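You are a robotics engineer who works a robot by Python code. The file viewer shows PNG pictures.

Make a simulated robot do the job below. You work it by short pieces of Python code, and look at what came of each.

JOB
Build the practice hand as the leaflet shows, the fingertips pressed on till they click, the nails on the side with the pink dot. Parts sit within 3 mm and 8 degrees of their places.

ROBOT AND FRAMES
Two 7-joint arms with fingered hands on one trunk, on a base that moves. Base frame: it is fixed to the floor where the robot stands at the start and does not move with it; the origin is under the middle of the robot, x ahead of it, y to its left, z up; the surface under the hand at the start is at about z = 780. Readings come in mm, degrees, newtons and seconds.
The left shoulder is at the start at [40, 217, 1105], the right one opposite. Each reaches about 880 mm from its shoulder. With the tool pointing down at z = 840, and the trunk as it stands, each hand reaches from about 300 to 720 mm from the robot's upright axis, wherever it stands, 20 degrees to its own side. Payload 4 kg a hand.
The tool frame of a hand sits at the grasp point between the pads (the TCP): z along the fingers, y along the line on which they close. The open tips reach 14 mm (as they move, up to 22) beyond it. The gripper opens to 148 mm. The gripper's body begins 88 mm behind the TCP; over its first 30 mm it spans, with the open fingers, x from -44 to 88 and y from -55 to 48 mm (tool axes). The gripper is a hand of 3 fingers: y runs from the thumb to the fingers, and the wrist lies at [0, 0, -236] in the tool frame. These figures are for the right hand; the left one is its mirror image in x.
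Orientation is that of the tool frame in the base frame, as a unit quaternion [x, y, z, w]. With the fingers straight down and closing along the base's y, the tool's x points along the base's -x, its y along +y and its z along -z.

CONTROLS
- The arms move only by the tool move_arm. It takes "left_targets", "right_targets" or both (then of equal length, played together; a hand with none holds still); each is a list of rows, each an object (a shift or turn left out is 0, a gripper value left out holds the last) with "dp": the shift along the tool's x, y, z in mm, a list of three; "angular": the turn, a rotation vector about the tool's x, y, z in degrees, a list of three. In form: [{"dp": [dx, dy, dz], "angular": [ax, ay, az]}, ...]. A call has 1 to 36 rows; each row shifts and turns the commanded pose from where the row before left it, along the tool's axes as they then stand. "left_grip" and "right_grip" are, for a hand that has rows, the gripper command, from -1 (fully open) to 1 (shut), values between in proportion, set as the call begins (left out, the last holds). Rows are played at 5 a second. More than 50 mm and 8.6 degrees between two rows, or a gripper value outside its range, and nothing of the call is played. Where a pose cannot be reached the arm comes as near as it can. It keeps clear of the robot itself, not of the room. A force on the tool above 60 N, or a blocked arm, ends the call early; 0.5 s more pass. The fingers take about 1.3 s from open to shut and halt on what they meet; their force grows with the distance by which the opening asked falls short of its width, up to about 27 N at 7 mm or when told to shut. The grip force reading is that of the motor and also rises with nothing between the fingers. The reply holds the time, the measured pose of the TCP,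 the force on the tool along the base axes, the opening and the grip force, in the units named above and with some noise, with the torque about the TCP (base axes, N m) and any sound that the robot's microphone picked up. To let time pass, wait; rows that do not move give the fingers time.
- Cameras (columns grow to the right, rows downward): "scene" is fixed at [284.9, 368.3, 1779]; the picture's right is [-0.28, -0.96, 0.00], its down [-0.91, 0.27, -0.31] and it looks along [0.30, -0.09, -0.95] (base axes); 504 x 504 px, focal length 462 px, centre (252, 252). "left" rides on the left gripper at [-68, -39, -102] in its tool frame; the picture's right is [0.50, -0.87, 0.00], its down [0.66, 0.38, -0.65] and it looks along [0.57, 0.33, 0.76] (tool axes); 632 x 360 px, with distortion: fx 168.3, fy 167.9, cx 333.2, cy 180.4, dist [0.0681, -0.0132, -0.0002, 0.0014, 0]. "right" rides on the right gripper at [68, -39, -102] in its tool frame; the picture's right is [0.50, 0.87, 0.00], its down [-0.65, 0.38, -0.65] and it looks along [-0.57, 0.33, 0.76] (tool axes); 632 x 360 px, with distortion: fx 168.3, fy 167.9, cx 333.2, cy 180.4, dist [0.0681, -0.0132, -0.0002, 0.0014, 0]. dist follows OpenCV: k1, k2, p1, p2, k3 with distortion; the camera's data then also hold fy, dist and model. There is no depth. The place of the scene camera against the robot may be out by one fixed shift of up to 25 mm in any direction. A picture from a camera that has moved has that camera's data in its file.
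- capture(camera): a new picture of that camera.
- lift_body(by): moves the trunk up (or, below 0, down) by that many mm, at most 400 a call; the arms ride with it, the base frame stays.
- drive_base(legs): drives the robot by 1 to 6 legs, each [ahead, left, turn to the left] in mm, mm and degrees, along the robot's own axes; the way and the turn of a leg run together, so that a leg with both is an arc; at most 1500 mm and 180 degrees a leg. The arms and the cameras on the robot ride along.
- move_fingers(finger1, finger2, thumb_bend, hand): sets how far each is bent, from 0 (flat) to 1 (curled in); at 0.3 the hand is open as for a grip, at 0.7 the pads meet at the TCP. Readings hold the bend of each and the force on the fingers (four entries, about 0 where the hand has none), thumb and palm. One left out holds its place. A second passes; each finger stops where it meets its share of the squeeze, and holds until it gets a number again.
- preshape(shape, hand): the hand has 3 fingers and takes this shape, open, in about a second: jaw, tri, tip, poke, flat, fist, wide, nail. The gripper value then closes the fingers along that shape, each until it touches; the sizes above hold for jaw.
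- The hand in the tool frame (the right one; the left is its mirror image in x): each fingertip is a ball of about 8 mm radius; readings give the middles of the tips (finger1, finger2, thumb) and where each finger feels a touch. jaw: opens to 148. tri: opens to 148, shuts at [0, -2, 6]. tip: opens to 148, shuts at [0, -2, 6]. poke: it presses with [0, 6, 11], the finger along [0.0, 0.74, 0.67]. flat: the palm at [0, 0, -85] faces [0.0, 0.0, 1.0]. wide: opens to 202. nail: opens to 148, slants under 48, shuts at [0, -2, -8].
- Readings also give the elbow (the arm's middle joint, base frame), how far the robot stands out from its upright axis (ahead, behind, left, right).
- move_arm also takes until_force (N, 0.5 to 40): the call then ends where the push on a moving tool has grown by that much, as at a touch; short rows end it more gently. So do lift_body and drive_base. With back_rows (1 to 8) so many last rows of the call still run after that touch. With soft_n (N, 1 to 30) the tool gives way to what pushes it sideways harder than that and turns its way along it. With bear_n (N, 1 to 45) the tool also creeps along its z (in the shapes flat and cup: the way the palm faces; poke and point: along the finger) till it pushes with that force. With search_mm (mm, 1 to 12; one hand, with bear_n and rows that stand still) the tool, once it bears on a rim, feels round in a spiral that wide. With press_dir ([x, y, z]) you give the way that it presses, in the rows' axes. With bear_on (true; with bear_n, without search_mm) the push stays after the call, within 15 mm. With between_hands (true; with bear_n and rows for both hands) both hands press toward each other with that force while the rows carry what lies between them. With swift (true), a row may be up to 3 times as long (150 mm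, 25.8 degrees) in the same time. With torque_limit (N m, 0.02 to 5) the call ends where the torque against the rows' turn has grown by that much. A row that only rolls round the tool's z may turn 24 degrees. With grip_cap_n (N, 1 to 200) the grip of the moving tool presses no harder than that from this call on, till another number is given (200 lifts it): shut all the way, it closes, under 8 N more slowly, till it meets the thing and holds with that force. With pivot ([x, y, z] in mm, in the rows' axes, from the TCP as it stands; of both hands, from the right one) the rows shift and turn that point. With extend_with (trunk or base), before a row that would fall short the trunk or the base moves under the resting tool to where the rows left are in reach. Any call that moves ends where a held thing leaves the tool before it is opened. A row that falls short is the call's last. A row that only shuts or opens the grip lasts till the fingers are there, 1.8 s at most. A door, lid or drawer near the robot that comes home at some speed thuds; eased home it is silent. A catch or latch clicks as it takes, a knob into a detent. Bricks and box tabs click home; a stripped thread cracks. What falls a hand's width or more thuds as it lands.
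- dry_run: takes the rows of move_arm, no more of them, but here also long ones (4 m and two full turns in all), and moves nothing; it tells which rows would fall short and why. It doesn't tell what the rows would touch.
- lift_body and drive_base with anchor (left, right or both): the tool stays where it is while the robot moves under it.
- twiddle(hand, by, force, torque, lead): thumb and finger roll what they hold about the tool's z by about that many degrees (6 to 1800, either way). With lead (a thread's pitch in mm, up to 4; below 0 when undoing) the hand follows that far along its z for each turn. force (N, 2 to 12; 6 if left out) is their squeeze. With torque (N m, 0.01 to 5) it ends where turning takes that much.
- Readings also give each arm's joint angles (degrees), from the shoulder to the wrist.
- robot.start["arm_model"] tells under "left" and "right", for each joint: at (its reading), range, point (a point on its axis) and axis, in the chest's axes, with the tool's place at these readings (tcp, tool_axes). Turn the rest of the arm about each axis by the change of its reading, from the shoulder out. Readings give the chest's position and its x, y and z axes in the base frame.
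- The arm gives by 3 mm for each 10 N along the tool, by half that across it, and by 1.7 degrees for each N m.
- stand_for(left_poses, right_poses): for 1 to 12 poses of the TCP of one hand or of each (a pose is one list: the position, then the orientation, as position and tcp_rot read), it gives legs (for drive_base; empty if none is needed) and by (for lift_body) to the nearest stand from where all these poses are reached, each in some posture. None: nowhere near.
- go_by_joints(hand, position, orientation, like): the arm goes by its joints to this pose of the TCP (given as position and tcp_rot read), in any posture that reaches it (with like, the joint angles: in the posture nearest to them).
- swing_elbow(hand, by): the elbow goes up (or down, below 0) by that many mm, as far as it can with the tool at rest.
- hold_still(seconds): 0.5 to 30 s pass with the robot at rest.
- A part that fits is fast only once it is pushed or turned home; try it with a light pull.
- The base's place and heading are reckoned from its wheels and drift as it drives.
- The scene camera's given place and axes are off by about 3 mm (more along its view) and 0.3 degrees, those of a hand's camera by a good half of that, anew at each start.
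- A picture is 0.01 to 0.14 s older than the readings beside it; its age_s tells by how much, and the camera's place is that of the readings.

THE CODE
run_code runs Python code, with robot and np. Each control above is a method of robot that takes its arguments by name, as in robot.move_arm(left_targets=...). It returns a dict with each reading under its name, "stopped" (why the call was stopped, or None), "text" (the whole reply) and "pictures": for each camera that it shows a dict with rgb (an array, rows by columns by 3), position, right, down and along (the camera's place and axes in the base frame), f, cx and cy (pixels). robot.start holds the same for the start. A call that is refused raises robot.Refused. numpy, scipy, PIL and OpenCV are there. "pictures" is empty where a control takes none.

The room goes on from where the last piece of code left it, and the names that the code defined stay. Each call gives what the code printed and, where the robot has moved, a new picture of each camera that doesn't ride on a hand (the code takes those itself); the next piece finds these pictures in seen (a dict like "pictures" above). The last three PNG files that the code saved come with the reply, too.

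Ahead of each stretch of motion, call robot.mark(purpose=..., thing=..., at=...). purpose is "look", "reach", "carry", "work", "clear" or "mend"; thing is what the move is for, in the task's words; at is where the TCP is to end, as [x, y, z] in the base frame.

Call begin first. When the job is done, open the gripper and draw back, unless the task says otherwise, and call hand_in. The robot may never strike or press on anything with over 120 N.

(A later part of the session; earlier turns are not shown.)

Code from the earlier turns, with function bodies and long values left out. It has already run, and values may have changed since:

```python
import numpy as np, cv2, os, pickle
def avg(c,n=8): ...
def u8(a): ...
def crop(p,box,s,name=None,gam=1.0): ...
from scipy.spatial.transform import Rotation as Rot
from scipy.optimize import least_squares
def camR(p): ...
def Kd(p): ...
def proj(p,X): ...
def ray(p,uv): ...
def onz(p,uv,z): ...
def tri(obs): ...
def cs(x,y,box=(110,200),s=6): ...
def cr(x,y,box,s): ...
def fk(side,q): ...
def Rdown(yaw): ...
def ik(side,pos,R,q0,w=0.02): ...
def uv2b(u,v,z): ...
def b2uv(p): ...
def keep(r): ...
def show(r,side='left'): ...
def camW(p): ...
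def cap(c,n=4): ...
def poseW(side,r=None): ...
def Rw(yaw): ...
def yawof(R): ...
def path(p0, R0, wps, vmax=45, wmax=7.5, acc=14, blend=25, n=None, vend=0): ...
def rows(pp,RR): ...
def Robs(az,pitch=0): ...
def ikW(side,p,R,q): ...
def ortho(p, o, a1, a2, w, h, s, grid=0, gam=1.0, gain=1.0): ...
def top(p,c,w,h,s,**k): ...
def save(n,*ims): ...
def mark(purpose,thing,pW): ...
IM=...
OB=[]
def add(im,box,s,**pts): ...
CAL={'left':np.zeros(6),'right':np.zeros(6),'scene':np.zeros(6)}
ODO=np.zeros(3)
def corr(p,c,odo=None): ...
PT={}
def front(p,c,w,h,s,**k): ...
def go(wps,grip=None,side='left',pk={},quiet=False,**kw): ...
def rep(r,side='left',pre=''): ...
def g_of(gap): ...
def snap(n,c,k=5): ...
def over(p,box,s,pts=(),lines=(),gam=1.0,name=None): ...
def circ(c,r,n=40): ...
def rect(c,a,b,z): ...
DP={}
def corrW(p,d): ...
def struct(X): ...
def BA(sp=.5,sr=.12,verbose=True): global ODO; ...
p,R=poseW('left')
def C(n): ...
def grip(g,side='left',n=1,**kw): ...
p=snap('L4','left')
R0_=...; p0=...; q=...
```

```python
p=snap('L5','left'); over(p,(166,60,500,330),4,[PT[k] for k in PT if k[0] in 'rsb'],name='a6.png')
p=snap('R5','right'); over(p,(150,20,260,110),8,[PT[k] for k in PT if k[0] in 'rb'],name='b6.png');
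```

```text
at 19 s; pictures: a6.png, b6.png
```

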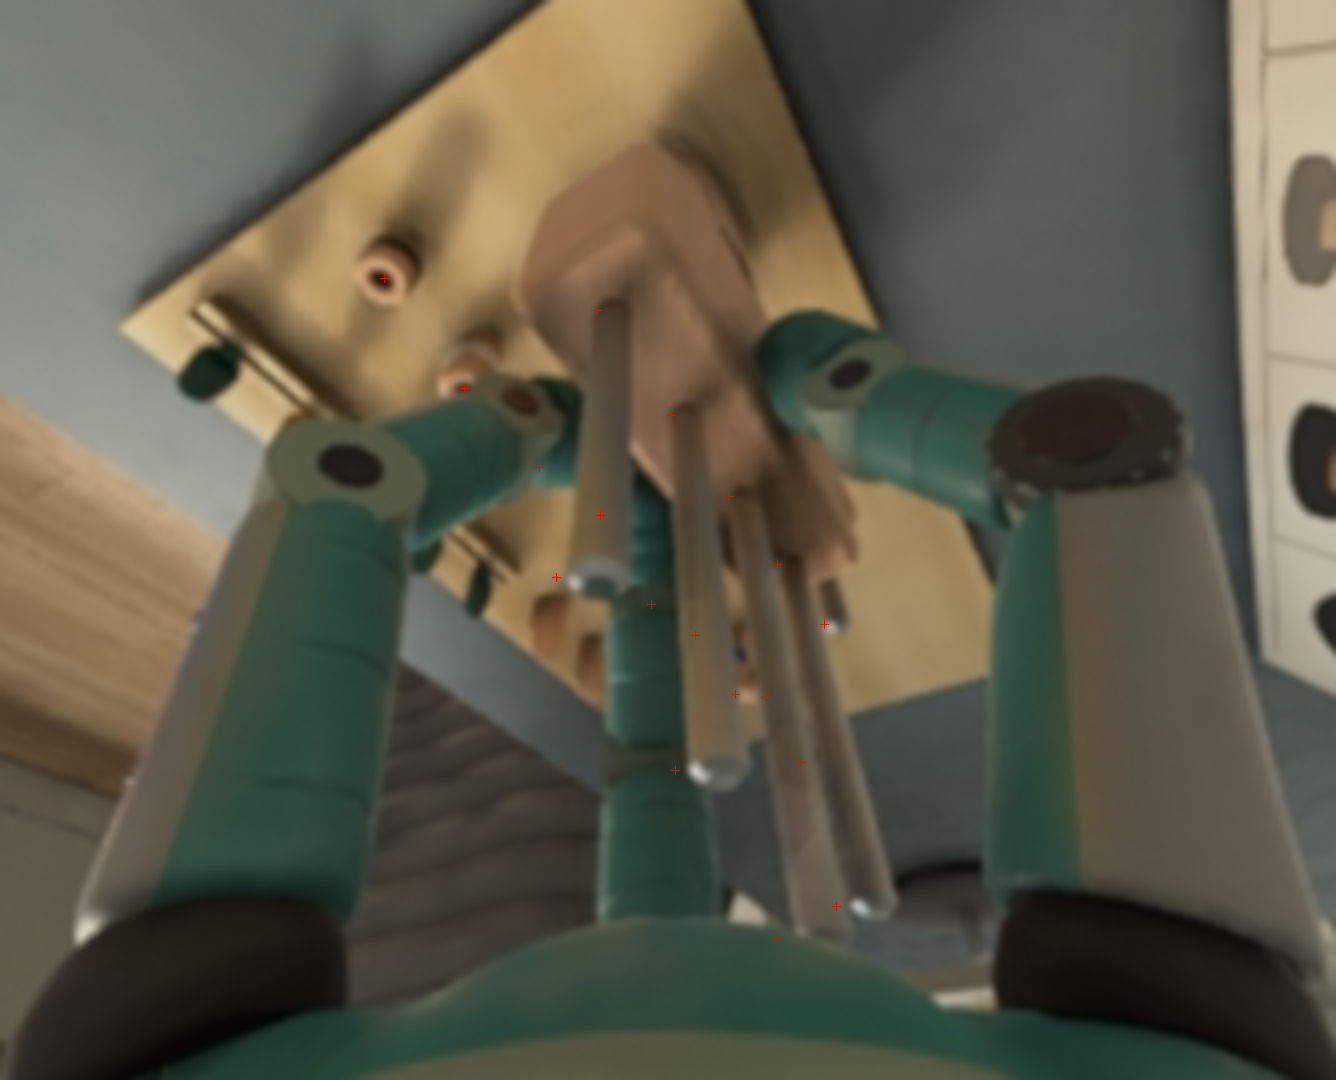

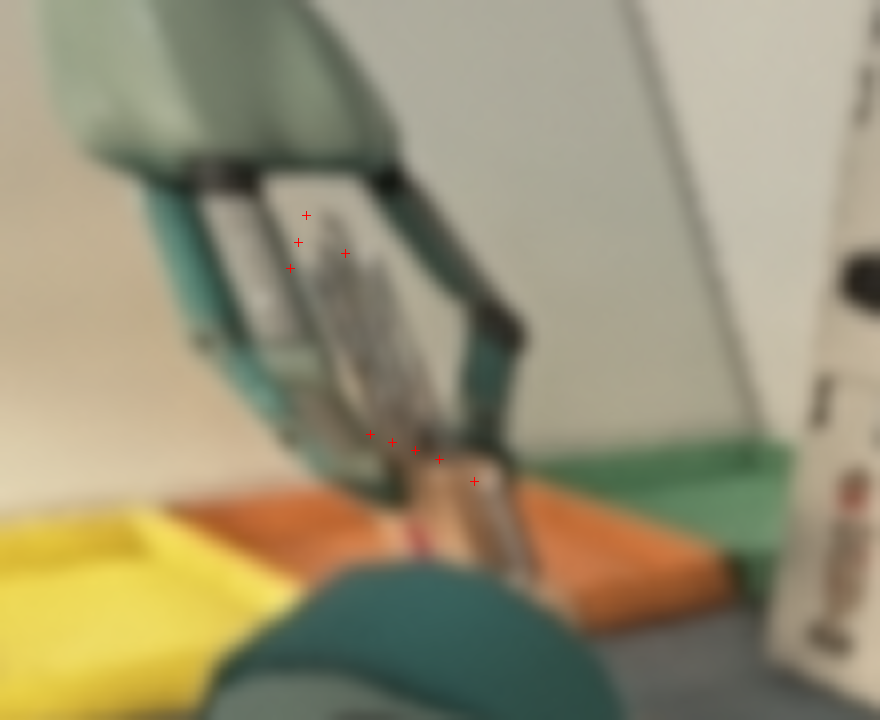

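```python
mark('clear','right hand beside the base',poseW('right')[0])
r=keep(robot.preshape(shape='wide',hand='right')); print(r['right_fingertips'],r['right_position'])
p0,R0_=poseW('left')
mark('carry','palm',[330,596,975])
r=go([(p0+[0,0,70],None)],pk=dict(vmax=20,acc=6),still=2); print(r['left_fingertips'],r['left_moment'])
p=snap('L6','left'); crop(p,(166,60,500,330),4,'a7.png');
```

```text
[[95.2, 54.9, -11.8], [-94.9, 54.7, -12.2], [-0.4, -108.7, -13.2]] [644.2, -164.3, 944.8]
rows 10 err [-0.2  -0.24  0.6 ] rot [-0.1  -0.06  0.06] | t 22.1 stop None pos [-280.87  682.32  967.9 ] yaw 179.2 F [-0.13 -0.59 -1.1 ] gap 30.7 gf 20.0 ff [13.6, 12.6, 0.1, 0.1, 26.1, 0.0]
    >> left_mean force: [0.22, 0.14, -1.71]
    >> left_touch: [[-7.6, 3.0, 4.9], [8.8, 4.2, 4.6], [-0.1, -22.3, 6.2]]
    >> right_mean force: [0.31, -0.09, -0.17]
[[-7.8, 9.0, 2.7], [7.7, 9.9, 1.9], [0.3, -28.7, 6.5]] [0.0, 0.04, 0.02]
at 22 s; pictures: scene, a7.png
```

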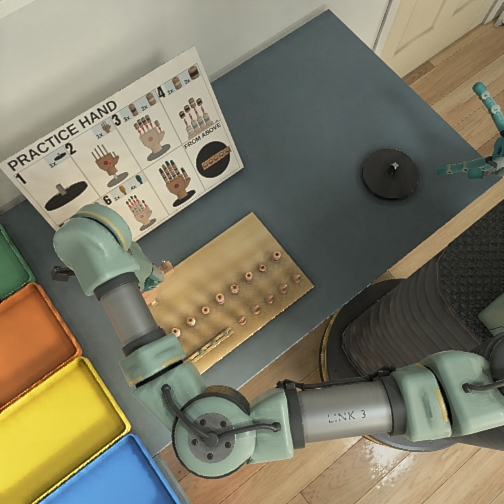

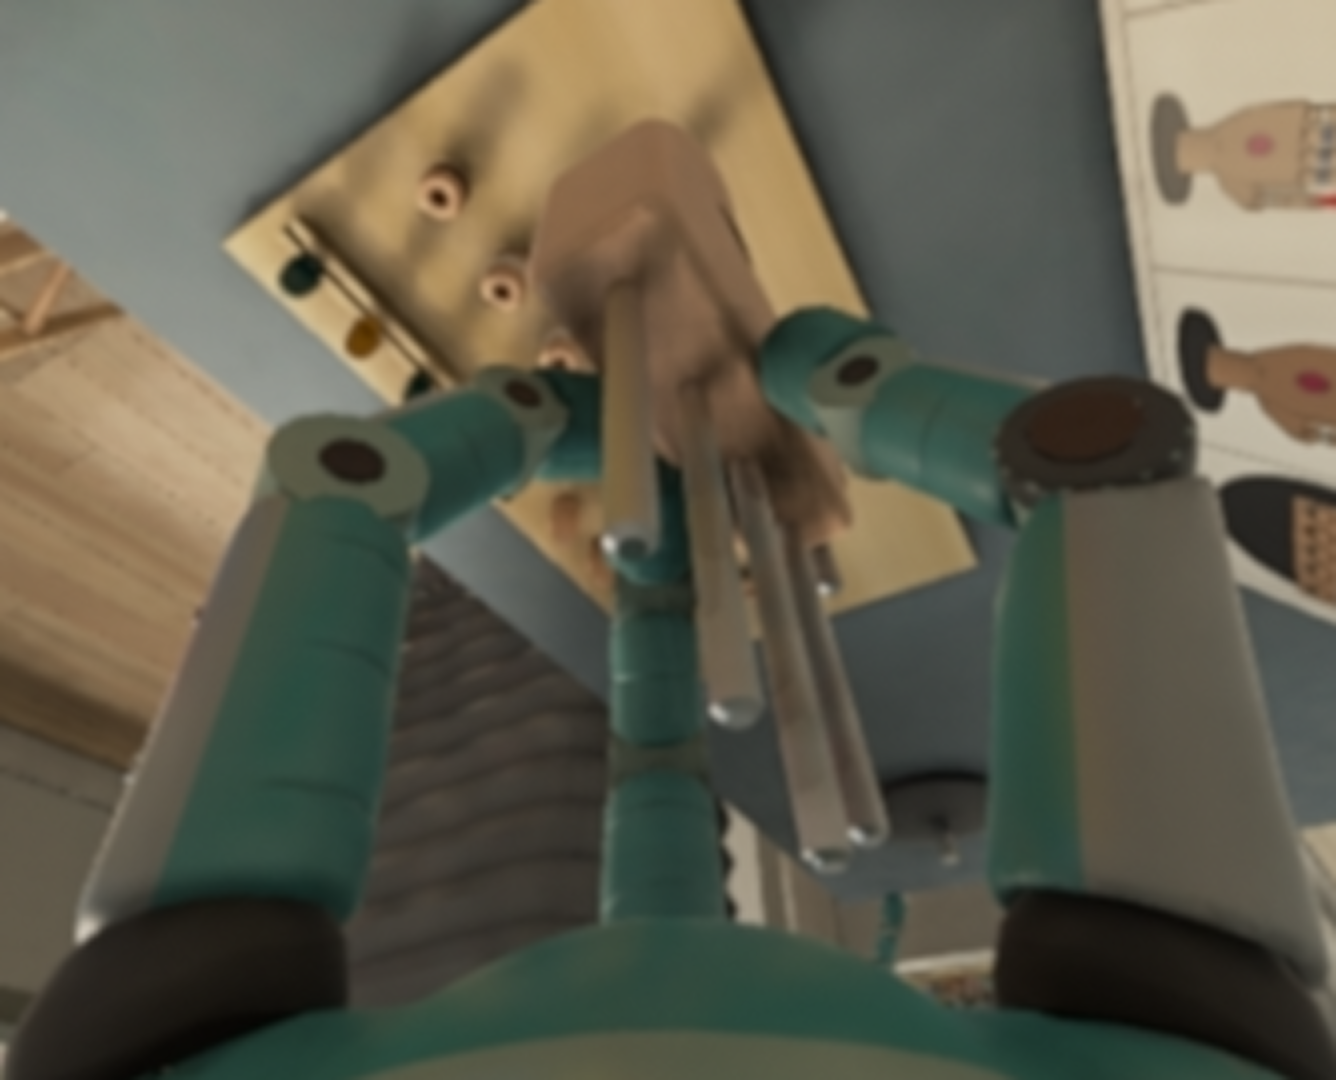

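```python
PM={'r0':(-33.1,0,169.3),'r1':(-11.05,0,178.2),'r2':(11.05,0,187.1),'r3':(33.1,0,178.2),'r4':(61,0,113.4),'b0':(-33.1,0,116.6),'b1':(-11.05,0,116.6),'b2':(11.05,0,116.6),'b3':(33.1,0,116.6),'dot':(0,-13,81.5)}
def fitpose(obs,t0,model=PM,prior=None):
    def f(x):
        R=Rot.from_rotvec(np.radians(x[3:])).as_matrix()
        r=[(proj(p,R@np.array(model[k])+x[:3])[0]-uv)/s for p,k,uv,s in obs]
        if prior is not None: r.append(prior(x))
        return np.concatenate(r)
    s=least_squares(f,np.r_[t0,0,0,0.]); 
    sd=np.sqrt(np.diag(np.linalg.inv(s.jac.T@s.jac)))
    print('pose',s.x,'sd',sd,'res',s.fun.round(1)); return s.x
def ob(n,box,s,**pts): return [(C(n),k,cr(v[0],v[1],box,s),v[2] if len(v)>2 else .4) for k,v in pts.items()]
fitpose([(C(o[0]),o[1],o[2],o[3]) for o in OB if o[1] in PM],(-281,688,788))
x=fitpose(ob('L6',(166,60),4,r0=(629,545),r1=(735,710),r2=(829,857),r3=(865,832),r4=(827,589),b0=(624,292,.8),b1=(695,390,.8)),(-281,688,858))
print(poseW('left')[0])
```

```text
pose [-282.23  688.63  788.41    0.15    0.27   -0.8 ] sd [0.36 0.33 0.11 0.12 0.13 0.15] res [-0.9 -0.2 -1.   0.4 -0.3  0.2  0.2  0.6  0.4  0.9 -0.1 -1.4 -0.7  0.1  0.3 -1.   0.9 -0.1  0.5 -0.3  1.1 -1.1 -0.9  0.1 -0.  -0.1  0.3  0.1 -0.1 -0.7  0.4
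  0.  -2.5 -0.3 -0.2  0.3 -0.5 -0.5 -0.4 -0.7 -0.2 -0.6  0.3 -0.7 -0.4  1.  -0.4  0.5  0.2  0.9 -0.3  0.2 -1.3  2.  -1.3  1.2 -1.2  1.4 -1.3  1.  -0.3 -0.8
  0.8  0.3  0.9  0.8  1.4 -0.2  0.5 -1.1  0.5 -1.1  0.6 -0.7  0.8 -0.3]
pose [-286.6   689.1   851.29   -1.73    3.36   -0.94] sd [0.68 0.79 0.23 0.26 0.18 0.21] res [ 0.6 -1.3  0.7  1.  -1.4 -0.3  0.4  0.9  0.6 -1.6 -0.2  1.3 -1.7  0.9]
[-280.87  682.32  967.9 ]
at 22 s; pictures: none, as the robot has not moved
```

```python
p0,R0_=poseW('left')
Rp=Rot.from_rotvec(np.radians(x[3:])).as_matrix(); dR=Rot.from_euler('z',-0.9,degrees=True).as_matrix()@Rp.T
off=dR@(x[:3]-p0); tg=np.array([-282,688.6,788.4])-off; print(tg)
mark('mend','palm',tg)
r=go([(tg+[0,0,10],dR@R0_)],pk=dict(vmax=20,acc=8))
r=go([(tg+[0,0,-3],None)],pk=dict(vmax=3,acc=3),until_force=2.5); print(r['left_fingertips'])
p=snap('L7','left'); crop(p,(166,60,500,330),4,'a8.png');
```

```text
[-283.14  678.36  904.89]
rows 6 err [-0.24  0.87  7.81] rot [0.82 0.24 0.  ] | t 23.9 stop None pos [-283.38  679.22  922.7 ] yaw 179.3 F [-0.87  0.24 15.3 ] gap 32.5 gf 20.2 ff [15.6, 15.2, 0.0, 0.0, 23.3, 0.0]
    >> left_touch: [[-2.9, 7.3, 3.2], [5.6, 7.2, 2.3], [0.3, -21.3, 4.9]]
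rows 8 err [-1.9   1.84 22.61] rot [-0.06 -0.32 -0.01] | t 24.9 stop stopped in row 3 (left hand): the force on the tool changed by as much as was asked; the commanded pose now lies on the row's line, as far along as the tool got pos [-285.04  680.2   924.5 ] yaw 179.3 F [0.07 1.26 1.6 ] gap 31.8 gf 19.9 ff [15.2, 14.3, 0.1, 0.0, 21.4, 0.0]
    >> left_touch: [[-2.7, 6.8, 2.1], [4.2, 7.2, 3.0], [0.0, -20.6, 4.5]]
    >> stopped in row 3 (left hand): the force on the tool changed by as much as was asked; the commanded pose now lies on the row's line, as far along as the tool got
[[-5.0, 10.8, -0.3], [7.1, 10.6, 0.5], [-0.1, -26.0, 6.1]]
at 25 s; pictures: scene, a8.png
```

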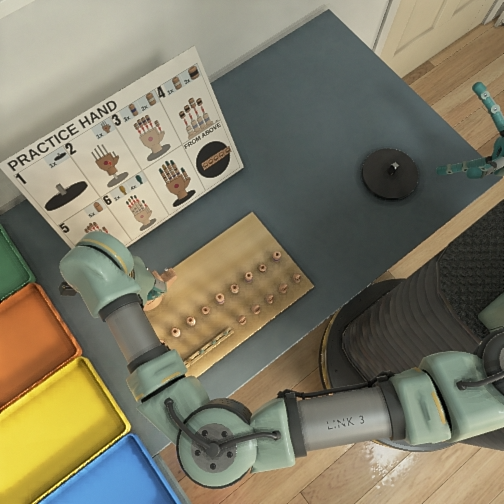

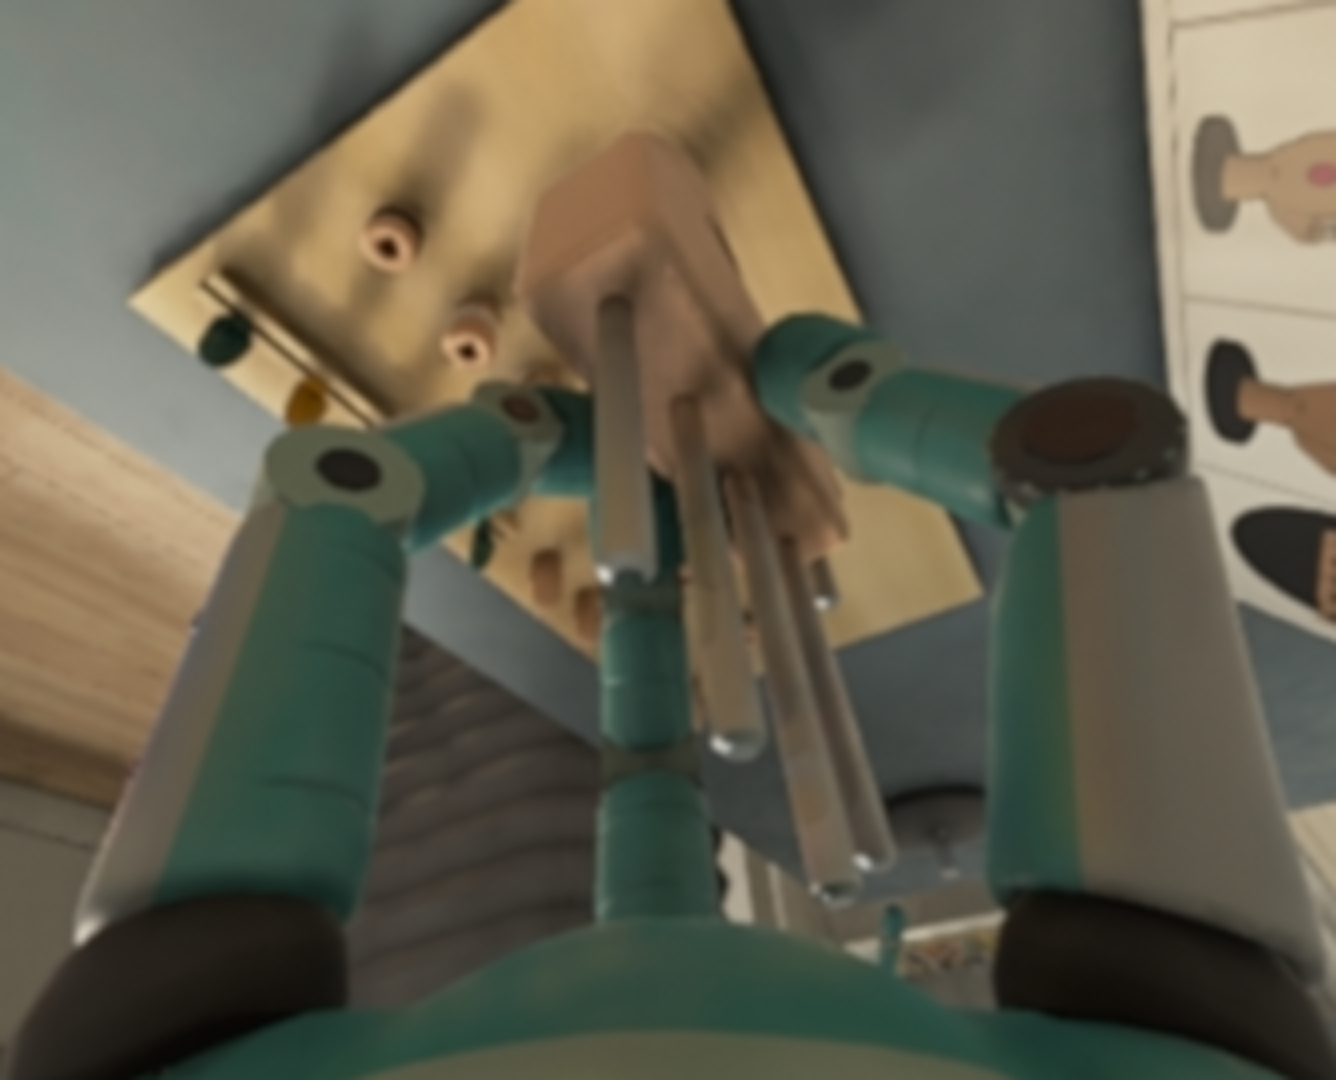

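```python
def inhand(x,n):
    q=IM[n][1]; Rc=camR(q); Rt=Rc.T@RCT; pt=q['position']-Rt@np.array([-67.9,-39.2,-102.3])
    Rp=Rot.from_rotvec(np.radians(x[3:])).as_matrix()
    print(n,'tcp',pt,'top centre in tool',Rt.T@(x[:3]+Rp@[0,0,116.6]-pt),'bottom',Rt.T@(x[:3]-pt))
RCT=camR(IM['L3'][1])@Rot.from_quat([0,0,0,1]).as_matrix()
a=np.array([np.sin(np.radians(30)),-np.cos(np.radians(30)),0]); cz=0.756; al=np.array([np.cos(np.radians(30))*np.sqrt(1-cz**2),.5*np.sqrt(1-cz**2),cz]); RCT=np.array([a,np.cross(al,a),al]); print(RCT)
x5=fitpose(ob('L5',(166,60),4,r0=(598,578),r1=(718,771),r3=(873,905),r4=(836,626),b0=(610,310,.8),b1=(686,415,.8)),(-281,688,788)); inhand(x5,'L5')
inhand(x,'L6')
x7=fitpose(ob('L7',(166,60),4,r0=(624,574),r1=(735,744),r2=(836,892),r3=(872,860),r4=(824,603),b0=(615,306,.8),b1=(686,405,.8)),(-281,688,808)); inhand(x7,'L7')
p=snap('R7','right'); S7=cap('scene',4)
save('b8.png',crop(p,(160,20,260,120),8),crop(S7,(110,230,210,330),8))
```

```text
[[ 0.5  -0.87  0.  ]
 [ 0.65  0.38 -0.65]
 [ 0.57  0.33  0.76]]
pose [-281.78  686.88  789.16   -1.84    0.48   -0.54] sd [0.65 0.81 0.22 0.28 0.17 0.21] res [-0.3 -0.3  0.6 -0.3 -0.4  0.9 -0.  -1.4  0.7  1.2 -0.5  0.4]
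L5 tcp [-281.91  681.88  897.39] top centre in tool [ 1.01 -8.81 -8.25] bottom [  0.01  -4.33 108.26]
L6 tcp [-281.98  683.27  968.11] top centre in tool [ 2.12 -9.32  0.53] bottom [ -4.8   -5.03 116.85]
pose [-283.64  686.86  811.78   -0.7     0.12   -0.82] sd [0.66 0.77 0.18 0.26 0.18 0.2 ] res [ 0.1 -1.2  1.5  0.4 -1.3  0.3 -0.3  0.8  0.8 -1.9 -0.6  1.7 -1.2  0.9]
L7 tcp [-285.2  680.6  924.5] top centre in tool [ 1.92 -7.87 -3.4 ] bottom [ -5.11  -0.97 112.78]
at 25 s; pictures: b8.png
```

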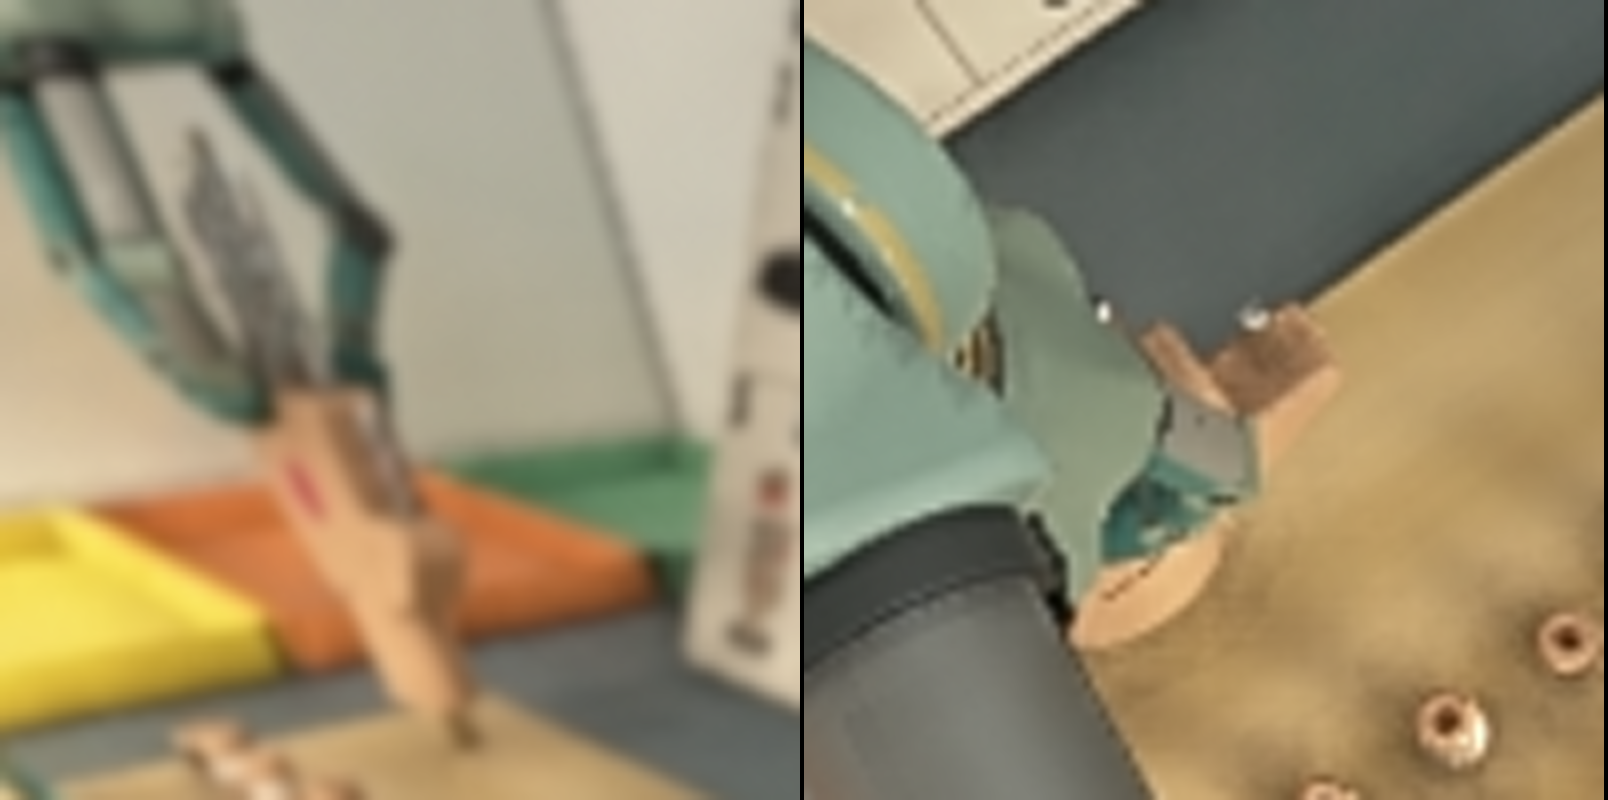

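```python
def tcp_from_cam(n):
    q=IM[n][1]; Rt=camR(q).T@RCT; return q['position']-Rt@np.array([-67.9,-39.2,-102.3]),Rt
def tool_for(x,n,pos,yaw):
    pt,Rt=tcp_from_cam(n); Rp=Rot.from_rotvec(np.radians(x[3:])).as_matrix(); dR=Rot.from_euler('z',yaw,degrees=True).as_matrix()@Rp.T
    return np.array(pos)-dR@(x[:3]-pt), dR@Rt
tg,Rt=tool_for(x7,'L7',(329.7,603.1,848),1.5); print(tg)
p0,R0_=poseW('left')
mark('carry','palm',tg)
r=go([(p0+[0,0,45],R0_,25),(np.array([60,680,975.]),None,150),(tg,Rt)],pk=dict(vmax=40,acc=7),still=2); print(r['left_fingertips'])
p=snap('L8','left'); crop(p,(166,60,500,330),4,'a9.png');
p=snap('R8','right'); crop(p,(220,0,440,250),5,'b9.png');
```

```text
[328.2  595.41 960.63]
rows 25 err [-1.09  0.36 -3.83] rot [-0.7   0.   -0.21] | t 30.9 stop None pos [327.11 595.77 956.8 ] yaw 181.4 F [ 0.19 -0.07 -1.7 ] gap 31.0 gf 20.0 ff [15.2, 14.1, 0.0, 0.1, 20.2, 0.0]
    >> left_mean force: [0.09, 0.05, -1.48]
    >> left_touch: [[-2.5, 7.3, 3.2], [4.9, 6.7, 3.4], [-0.4, -20.4, 5.6]]
    >> right_mean force: [-0.07, -0.08, 0.04]
[[-5.0, 10.8, -0.3], [7.1, 10.6, 0.5], [-0.1, -26.0, 6.1]]
at 31 s; pictures: scene, a9.png, b9.png
```

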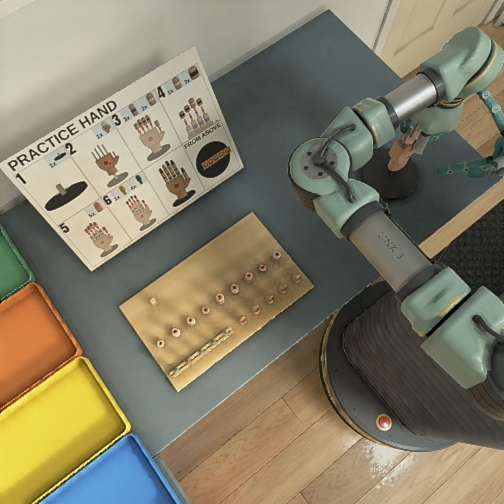

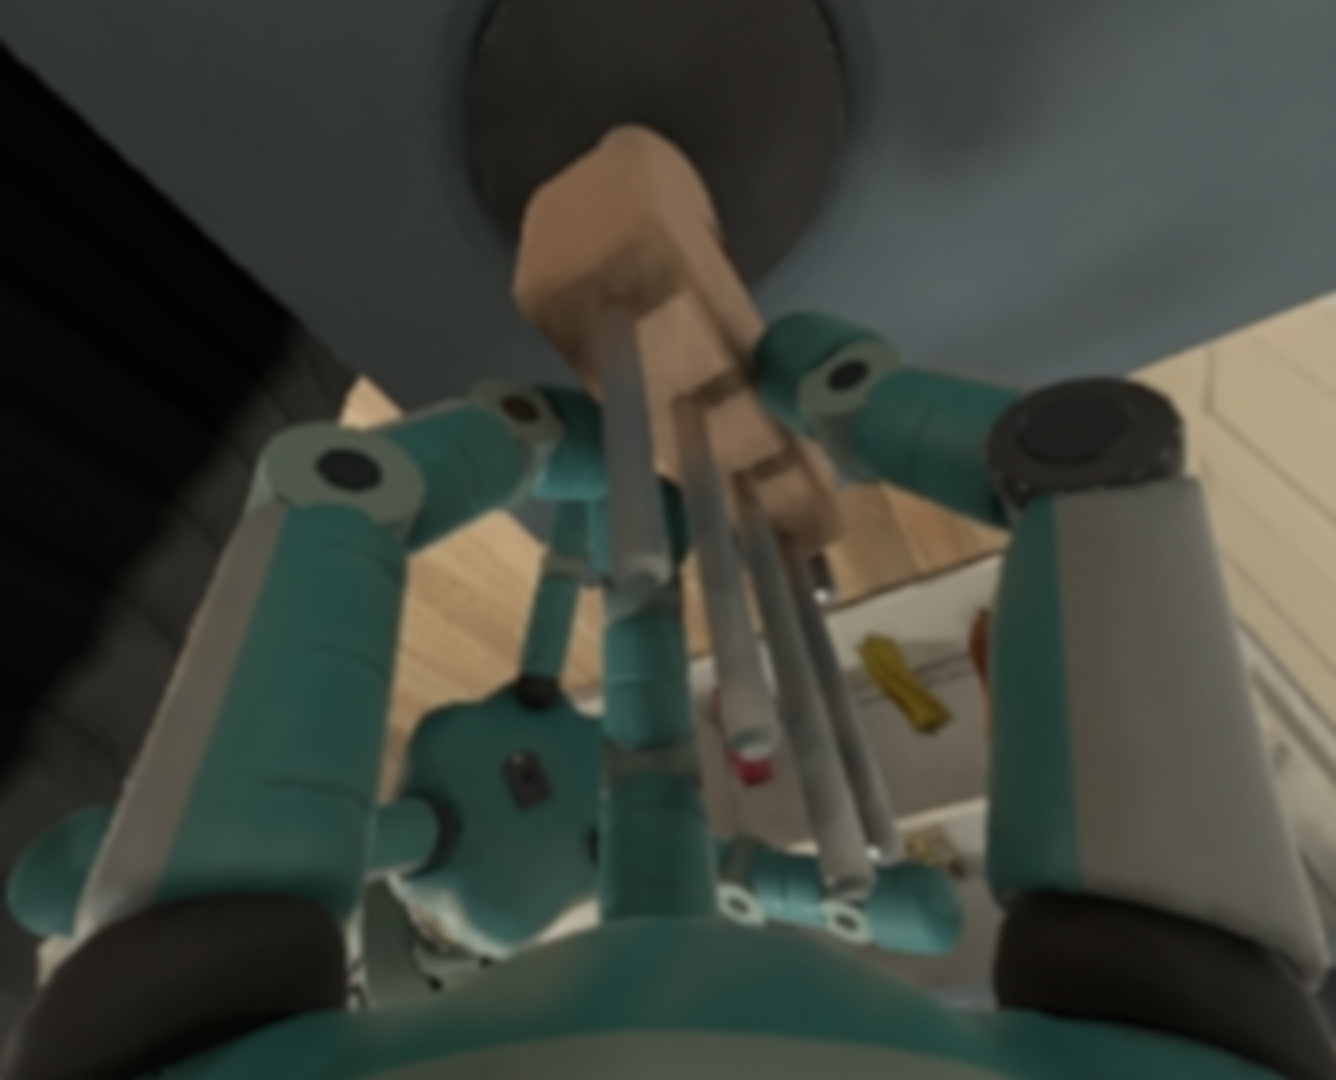

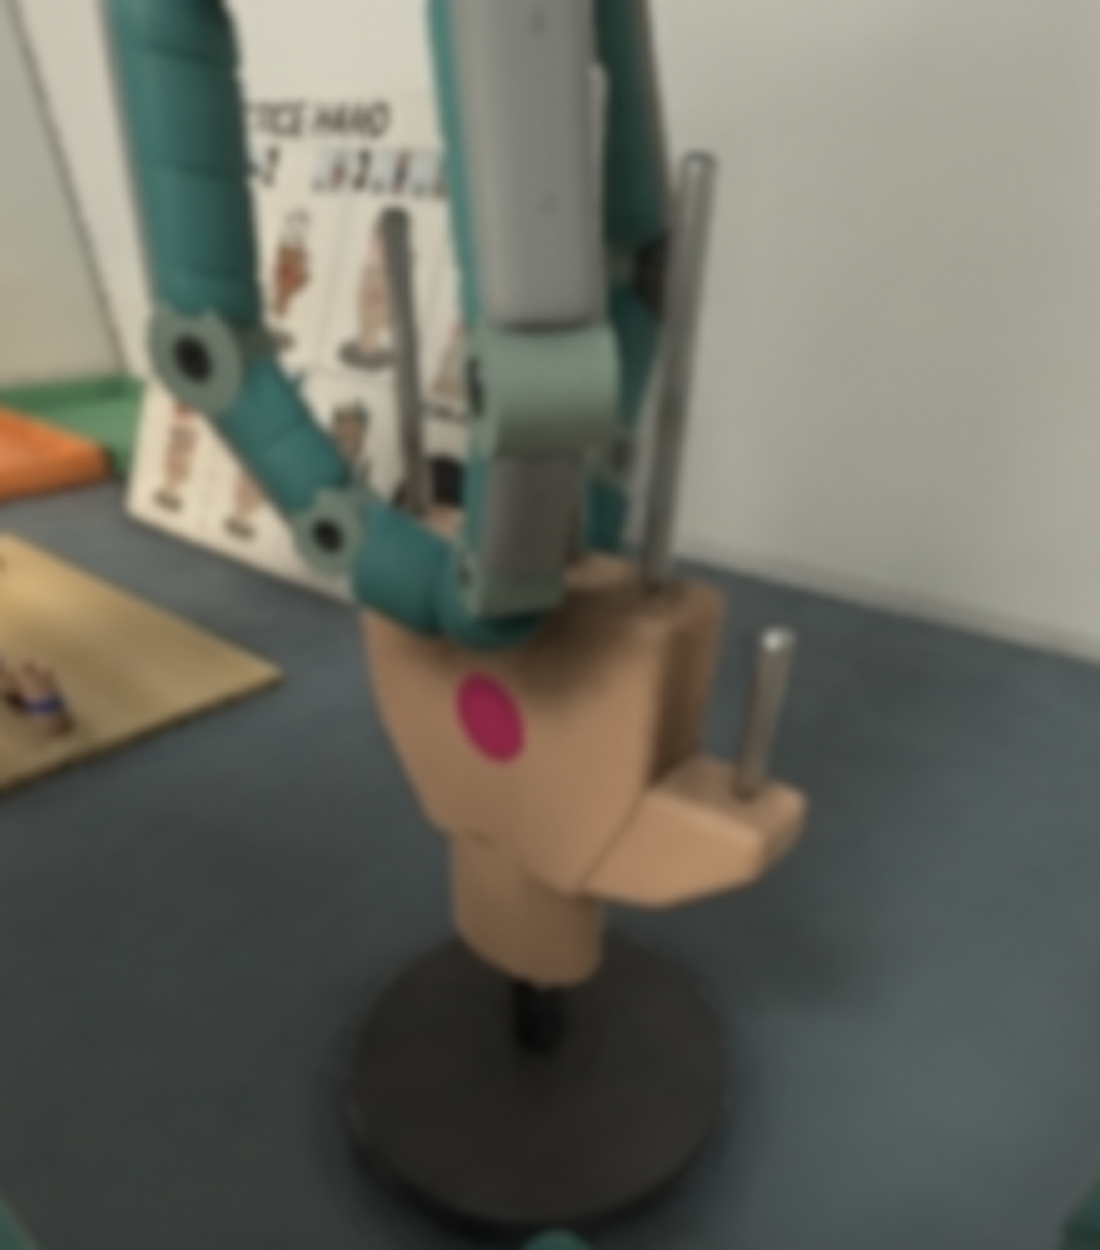

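```python
IM['S8']=('scene',cap('scene',12),0)
save('a10.png',top(C('L8'),(330,603,797),80,80,5,grid=10,gam=.6),top(C('R8'),(330,603,797),80,80,5,grid=10,gam=.6))
save('b10.png',crop(C('R8'),(280,150,380,255),8,gam=.6),crop(C('R2'),(280,150,380,255),8,gam=.6))
print(IM['R2'][1]['position'],IM['R8'][1]['position'],IM['R7'][1]['position'],IM['R5'][1]['position'])
```

```text
[ 455.34  463.46 1021.5 ] [ 457.39  462.12 1021.4 ] [ 455.25  463.5  1021.4 ] [ 455.44  462.89 1021.5 ]
at 31 s; pictures: a10.png, b10.png
```

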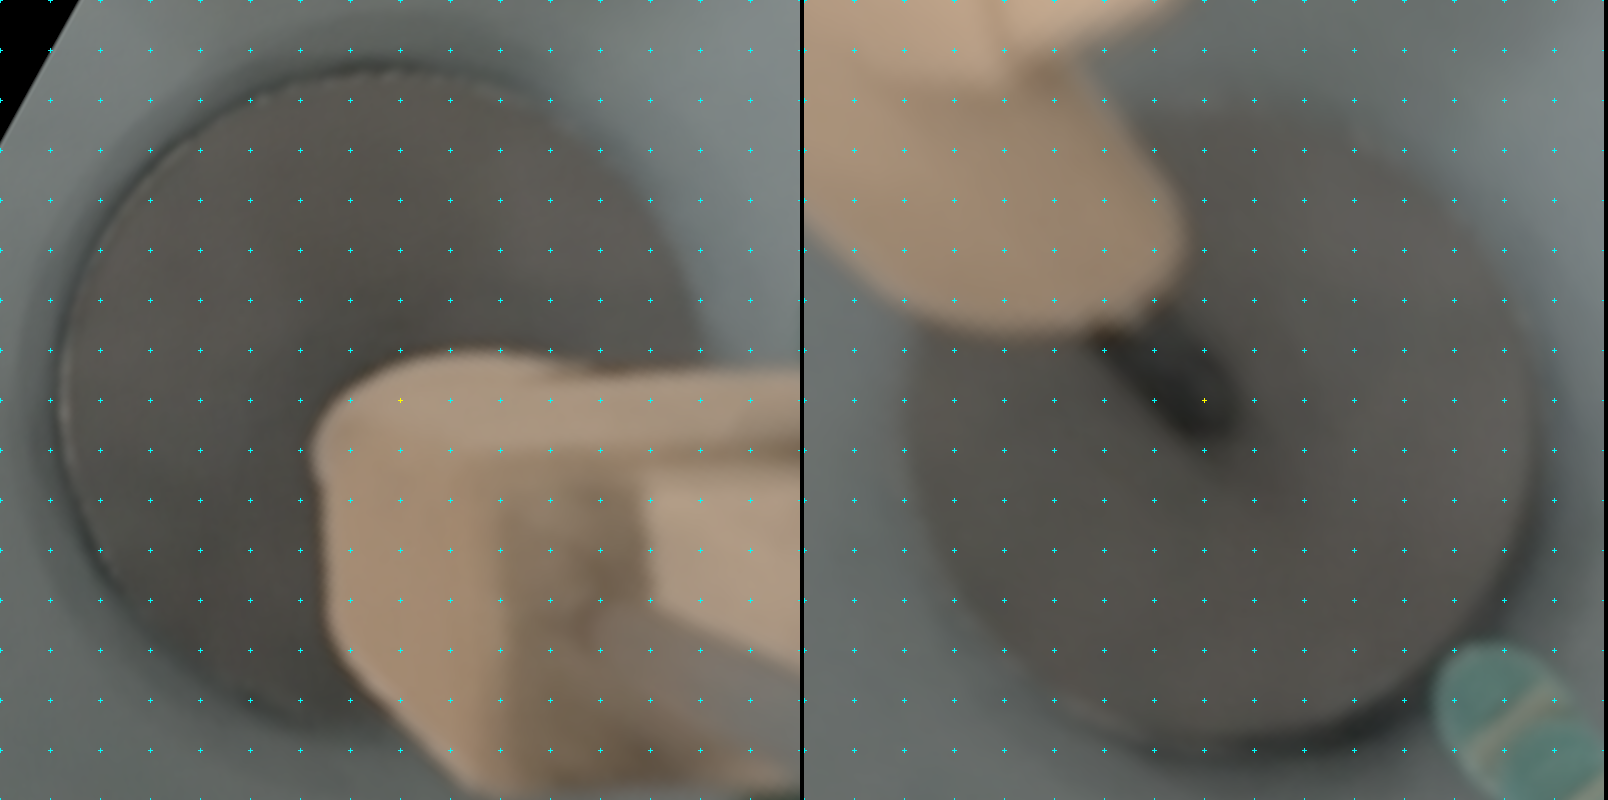

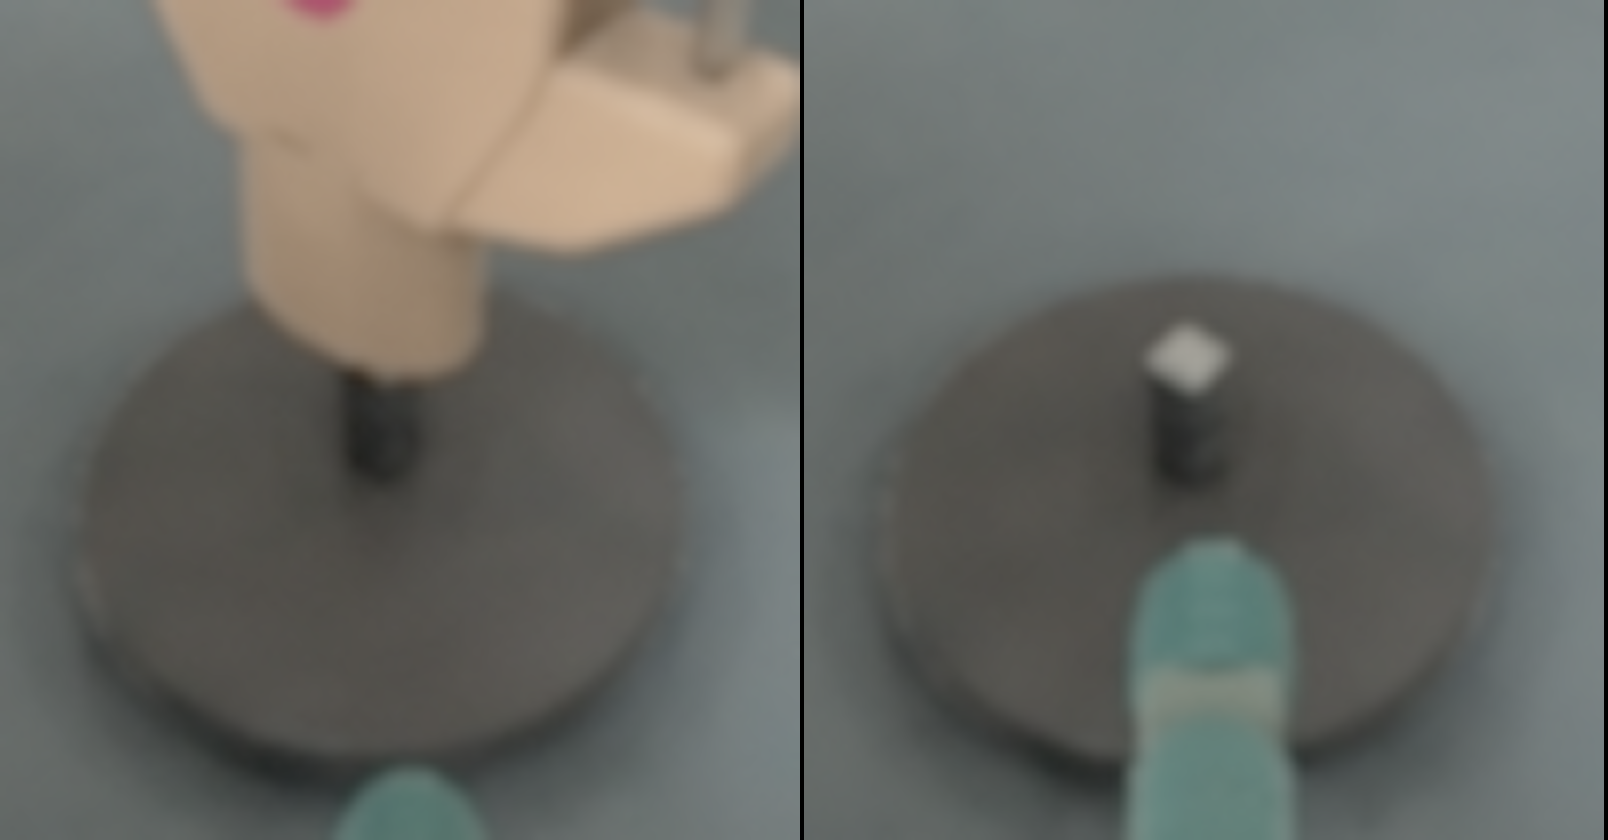

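```python
def frompx(p,c,s,half,pts,z):
    return proj(p,[[c[0]+x/s-half,c[1]+half-y/s,z] for x,y in pts])
eL=frompx(C('L8'),(330,603),5,80,[(60,410),(380,71),(705,345),(650,200),(310,726),(150,630),(110,228),(560,115),(250,100),(88,540)],797)
eR=frompx(C('R8'),(330,603),5,80,[(731,430),(436,738),(99,400),(476,103),(666,215),(196,650),(646,636),(120,530),(706,300),(300,718)],797)
oL=ob('L8',(166,60),4,r0=(643,576,.6),r1=(754,745),r2=(850,887,.6),r3=(883,851,.6),r4=(823,594),b0=(620,310,.9),b1=(689,404,.8))
oR=ob('R8',(220,0),5,r0=(395,213,.6),r3=(698,159),r4=(777,637),b3=(653,590,.6),dot=(490,717),b0=(417,512,1))
pegR=cr(1189-804,357,(280,150),8)+(proj(C('R8'),PT['peg'])[0]-proj(C('R2'),PT['peg'])[0])
def f(x):
    Rp=Rot.from_rotvec(np.radians(x[3:6])).as_matrix(); cL=C('L8'); cR=corrW(C('R8'),x[11:17]); r=[]
    for cam,o in((cL,oL),(cR,oR)):
        r+=[(proj(cam,Rp@np.array(PM[k])+x[:3])[0]-uv)/s for _,k,uv,s in o]
    for cam,e in((cL,eL),(cR,eR)):
        P=onz(cam,e,x[8]); r.append((np.linalg.norm(P[:,:2]-x[6:8],axis=1)-x[9])/.7)
    r.append((proj(cR,[x[6],x[7],x[10]])[0]-pegR)/.5)
    r.append(x[11:17]/np.array([2,2,2,.4,.4,.4])); r.append([(x[10]-828.4)/3])
    return np.concatenate(r)
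s=least_squares(f,np.r_[330,603,845,0,0,0,329,603,793,65,828,np.zeros(6)]); x8=s.x
print(s.x,np.sqrt(np.diag(np.linalg.inv(s.jac.T@s.jac))),s.fun.round(1),sep='\n')
inhand(x8[:6],'L8')
Rp=Rot.from_rotvec(np.radians(x8[3:6])).as_matrix(); a=np.linspace(0,2*np.pi,50)
ell=lambda A,B,z:(np.c_[A*np.cos(a),B*np.sin(a),0*a+z]@Rp.T+x8[:3])
cR=corrW(C('R8'),x8[11:17])
sq=lambda z:np.array([[x8[6]+6*i,x8[7]+6*j,z] for i,j in[(1,1),(1,-1),(-1,-1),(-1,1),(1,1)]])
save('a11.png',over(cR,(280,150,380,255),8,[],[ell(22,15,0),circ([*x8[6:9]],x8[9]),sq(x8[8]),sq(x8[10])],gam=.6),over(C('L8'),(270,40,390,145),8,[],[ell(22,15,0),circ([*x8[6:9]],x8[9]),sq(x8[10])],gam=.6))
```

```text
[325.46 600.4  845.39  -1.63   1.53   1.22 327.32 603.01 796.3   65.59 832.47  -0.95  -0.58   1.86   0.23   0.6   -0.14]
[0.6  0.74 0.23 0.25 0.17 0.24 0.39 0.32 1.17 0.3  1.28 0.89 0.88 0.86 0.2  0.2  0.3 ]
[ 0.   0.1  0.7 -0.4 -0.1 -0.1 -0.8  0.9  1.1 -0.2 -0.9  0.2 -1.2  0.7  0.   0.1 -0.2  0.1 -0.8  1.1  0.1 -1.5  0.8 -0.3  0.6  0.5 -0.4  0.5 -0.9  1.2  2.3
  0.7 -0.7  1.9  0.5  0.6 -1.   0.3 -0.9 -0.3  0.3 -0.6 -0.2 -1.4 -2.1  0.1 -0.3  0.5 -0.5 -0.3  0.9  0.6  1.5 -0.4  1.4]
L8 tcp [327.02 595.45 958.39] top centre in tool [ 1.89 -8.42 -3.04] bottom [ -7.77   0.14 112.85]
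at 31 s; pictures: a11.png
```

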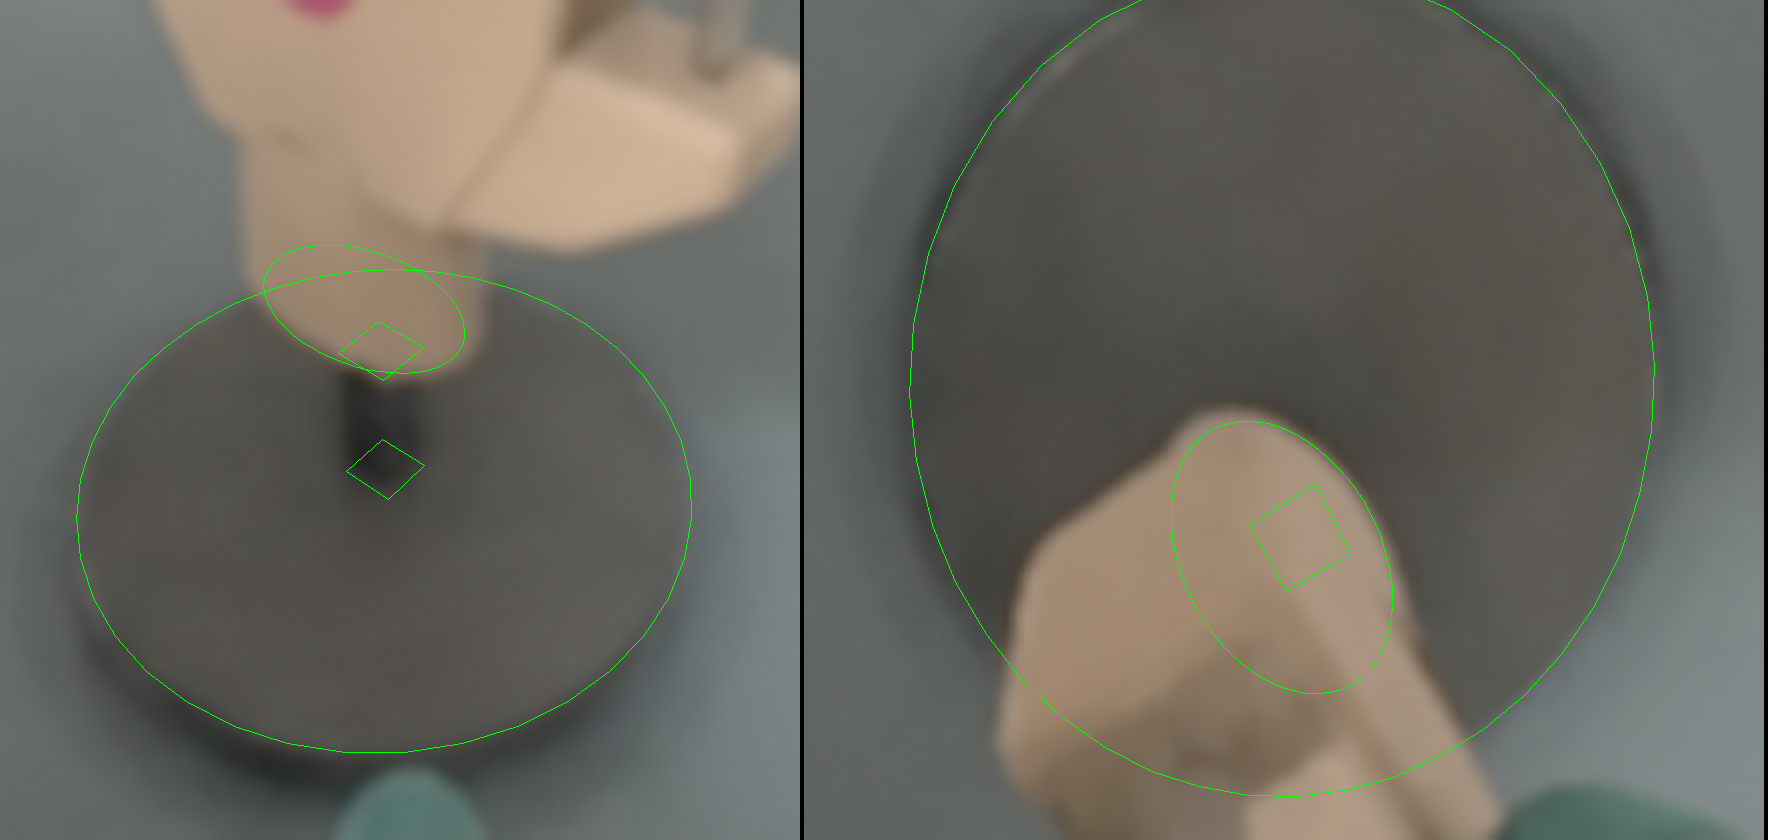

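```python
from scipy.ndimage import gaussian_filter
def fitsq(p,c):
    u0,v0=proj(p,c)[0].round().astype(int); h=9; ss=6
    g=p['rgb'][v0-h:v0+h+1,u0-h:u0+h+1].mean(2); g=(g/255)**1.0
    ax_=(np.arange((2*h+1)*ss)+.5)/ss-.5-h; UU,VV=np.meshgrid(ax_+u0,ax_+v0); P=onz(p,np.c_[UU.ravel(),VV.ravel()],c[2])[:,:2]
    def f(x):
        a=np.radians(x[2]); d=P-x[:2]; X=d@[np.cos(a),np.sin(a)]; Y=d@[-np.sin(a),np.cos(a)]
        m=np.clip((x[3]-abs(X))/.3+.5,0,1)*np.clip((x[4]-abs(Y))/.3+.5,0,1)
        m=gaussian_filter(m.reshape(UU.shape),x[5]*ss).reshape(2*h+1,ss,2*h+1,ss).mean((1,3))
        return (x[6]+x[7]*m-g).ravel()
    s=least_squares(f,[c[0],c[1],0,6,6,.7,.15,.3],diff_step=None,x_scale=[1,1,3,1,1,.3,.1,.1]); return s.x
for n in ['R1','R2','S','R0']: print(n,fitsq(C(n),PT['peg']))
```

```text
R1 [330.12 602.98   5.17   6.28   6.09   0.81   0.12   0.3 ]
R2 [329.2  603.71   2.17   6.58   6.11   0.97   0.14   0.31]
S [329.14 602.57  -1.72   5.67   6.44  -0.09   0.16   0.33]
R0 [329.99 603.02  -2.61   6.06   7.36   0.93   0.19   0.4 ]
at 31 s; pictures: none, as the robot has not moved
```

```python
def rel(dp,dR=np.eye(3),about=None,side='left'):
    p0,R0_=poseW(side); a=p0 if about is None else np.array(about)
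    return a+dR@(p0-a)+np.array(dp), dR@R0_
pt,Rt=tcp_from_cam('L8'); p0,R0_=poseW('left')
dR=Rot.from_euler('z',1.0,degrees=True).as_matrix()@Rp.T
tg,Rt=rel(np.array([327.3,603.0,838])-x8[:3],dR,about=x8[:3]-pt+p0)
mark('carry','palm',tg-[0,0,42])
r=go([(tg,Rt)],pk=dict(vmax=5,acc=4))
p=snap('L9','left'); q=snap('R9','right')
save('a12.png',crop(p,(270,60,400,290),5),crop(q,(280,20,400,250),5))
```

```text
rows 3 err [ 0.07 -0.21  1.18] rot [-0.04  0.39  0.34] | t 31.9 stop None pos [326.02 594.91 950.4 ] yaw 181.5 F [ 0.15 -0.17 -1.1 ] gap 30.5 gf 19.6 ff [15.7, 13.9, 0.0, 0.0, 20.0, 0.1]
    >> left_touch: [[-2.9, 8.1, 3.1], [4.7, 7.8, 3.6], [0.1, -21.9, 5.8]]
at 32 s; pictures: scene, a12.png
```

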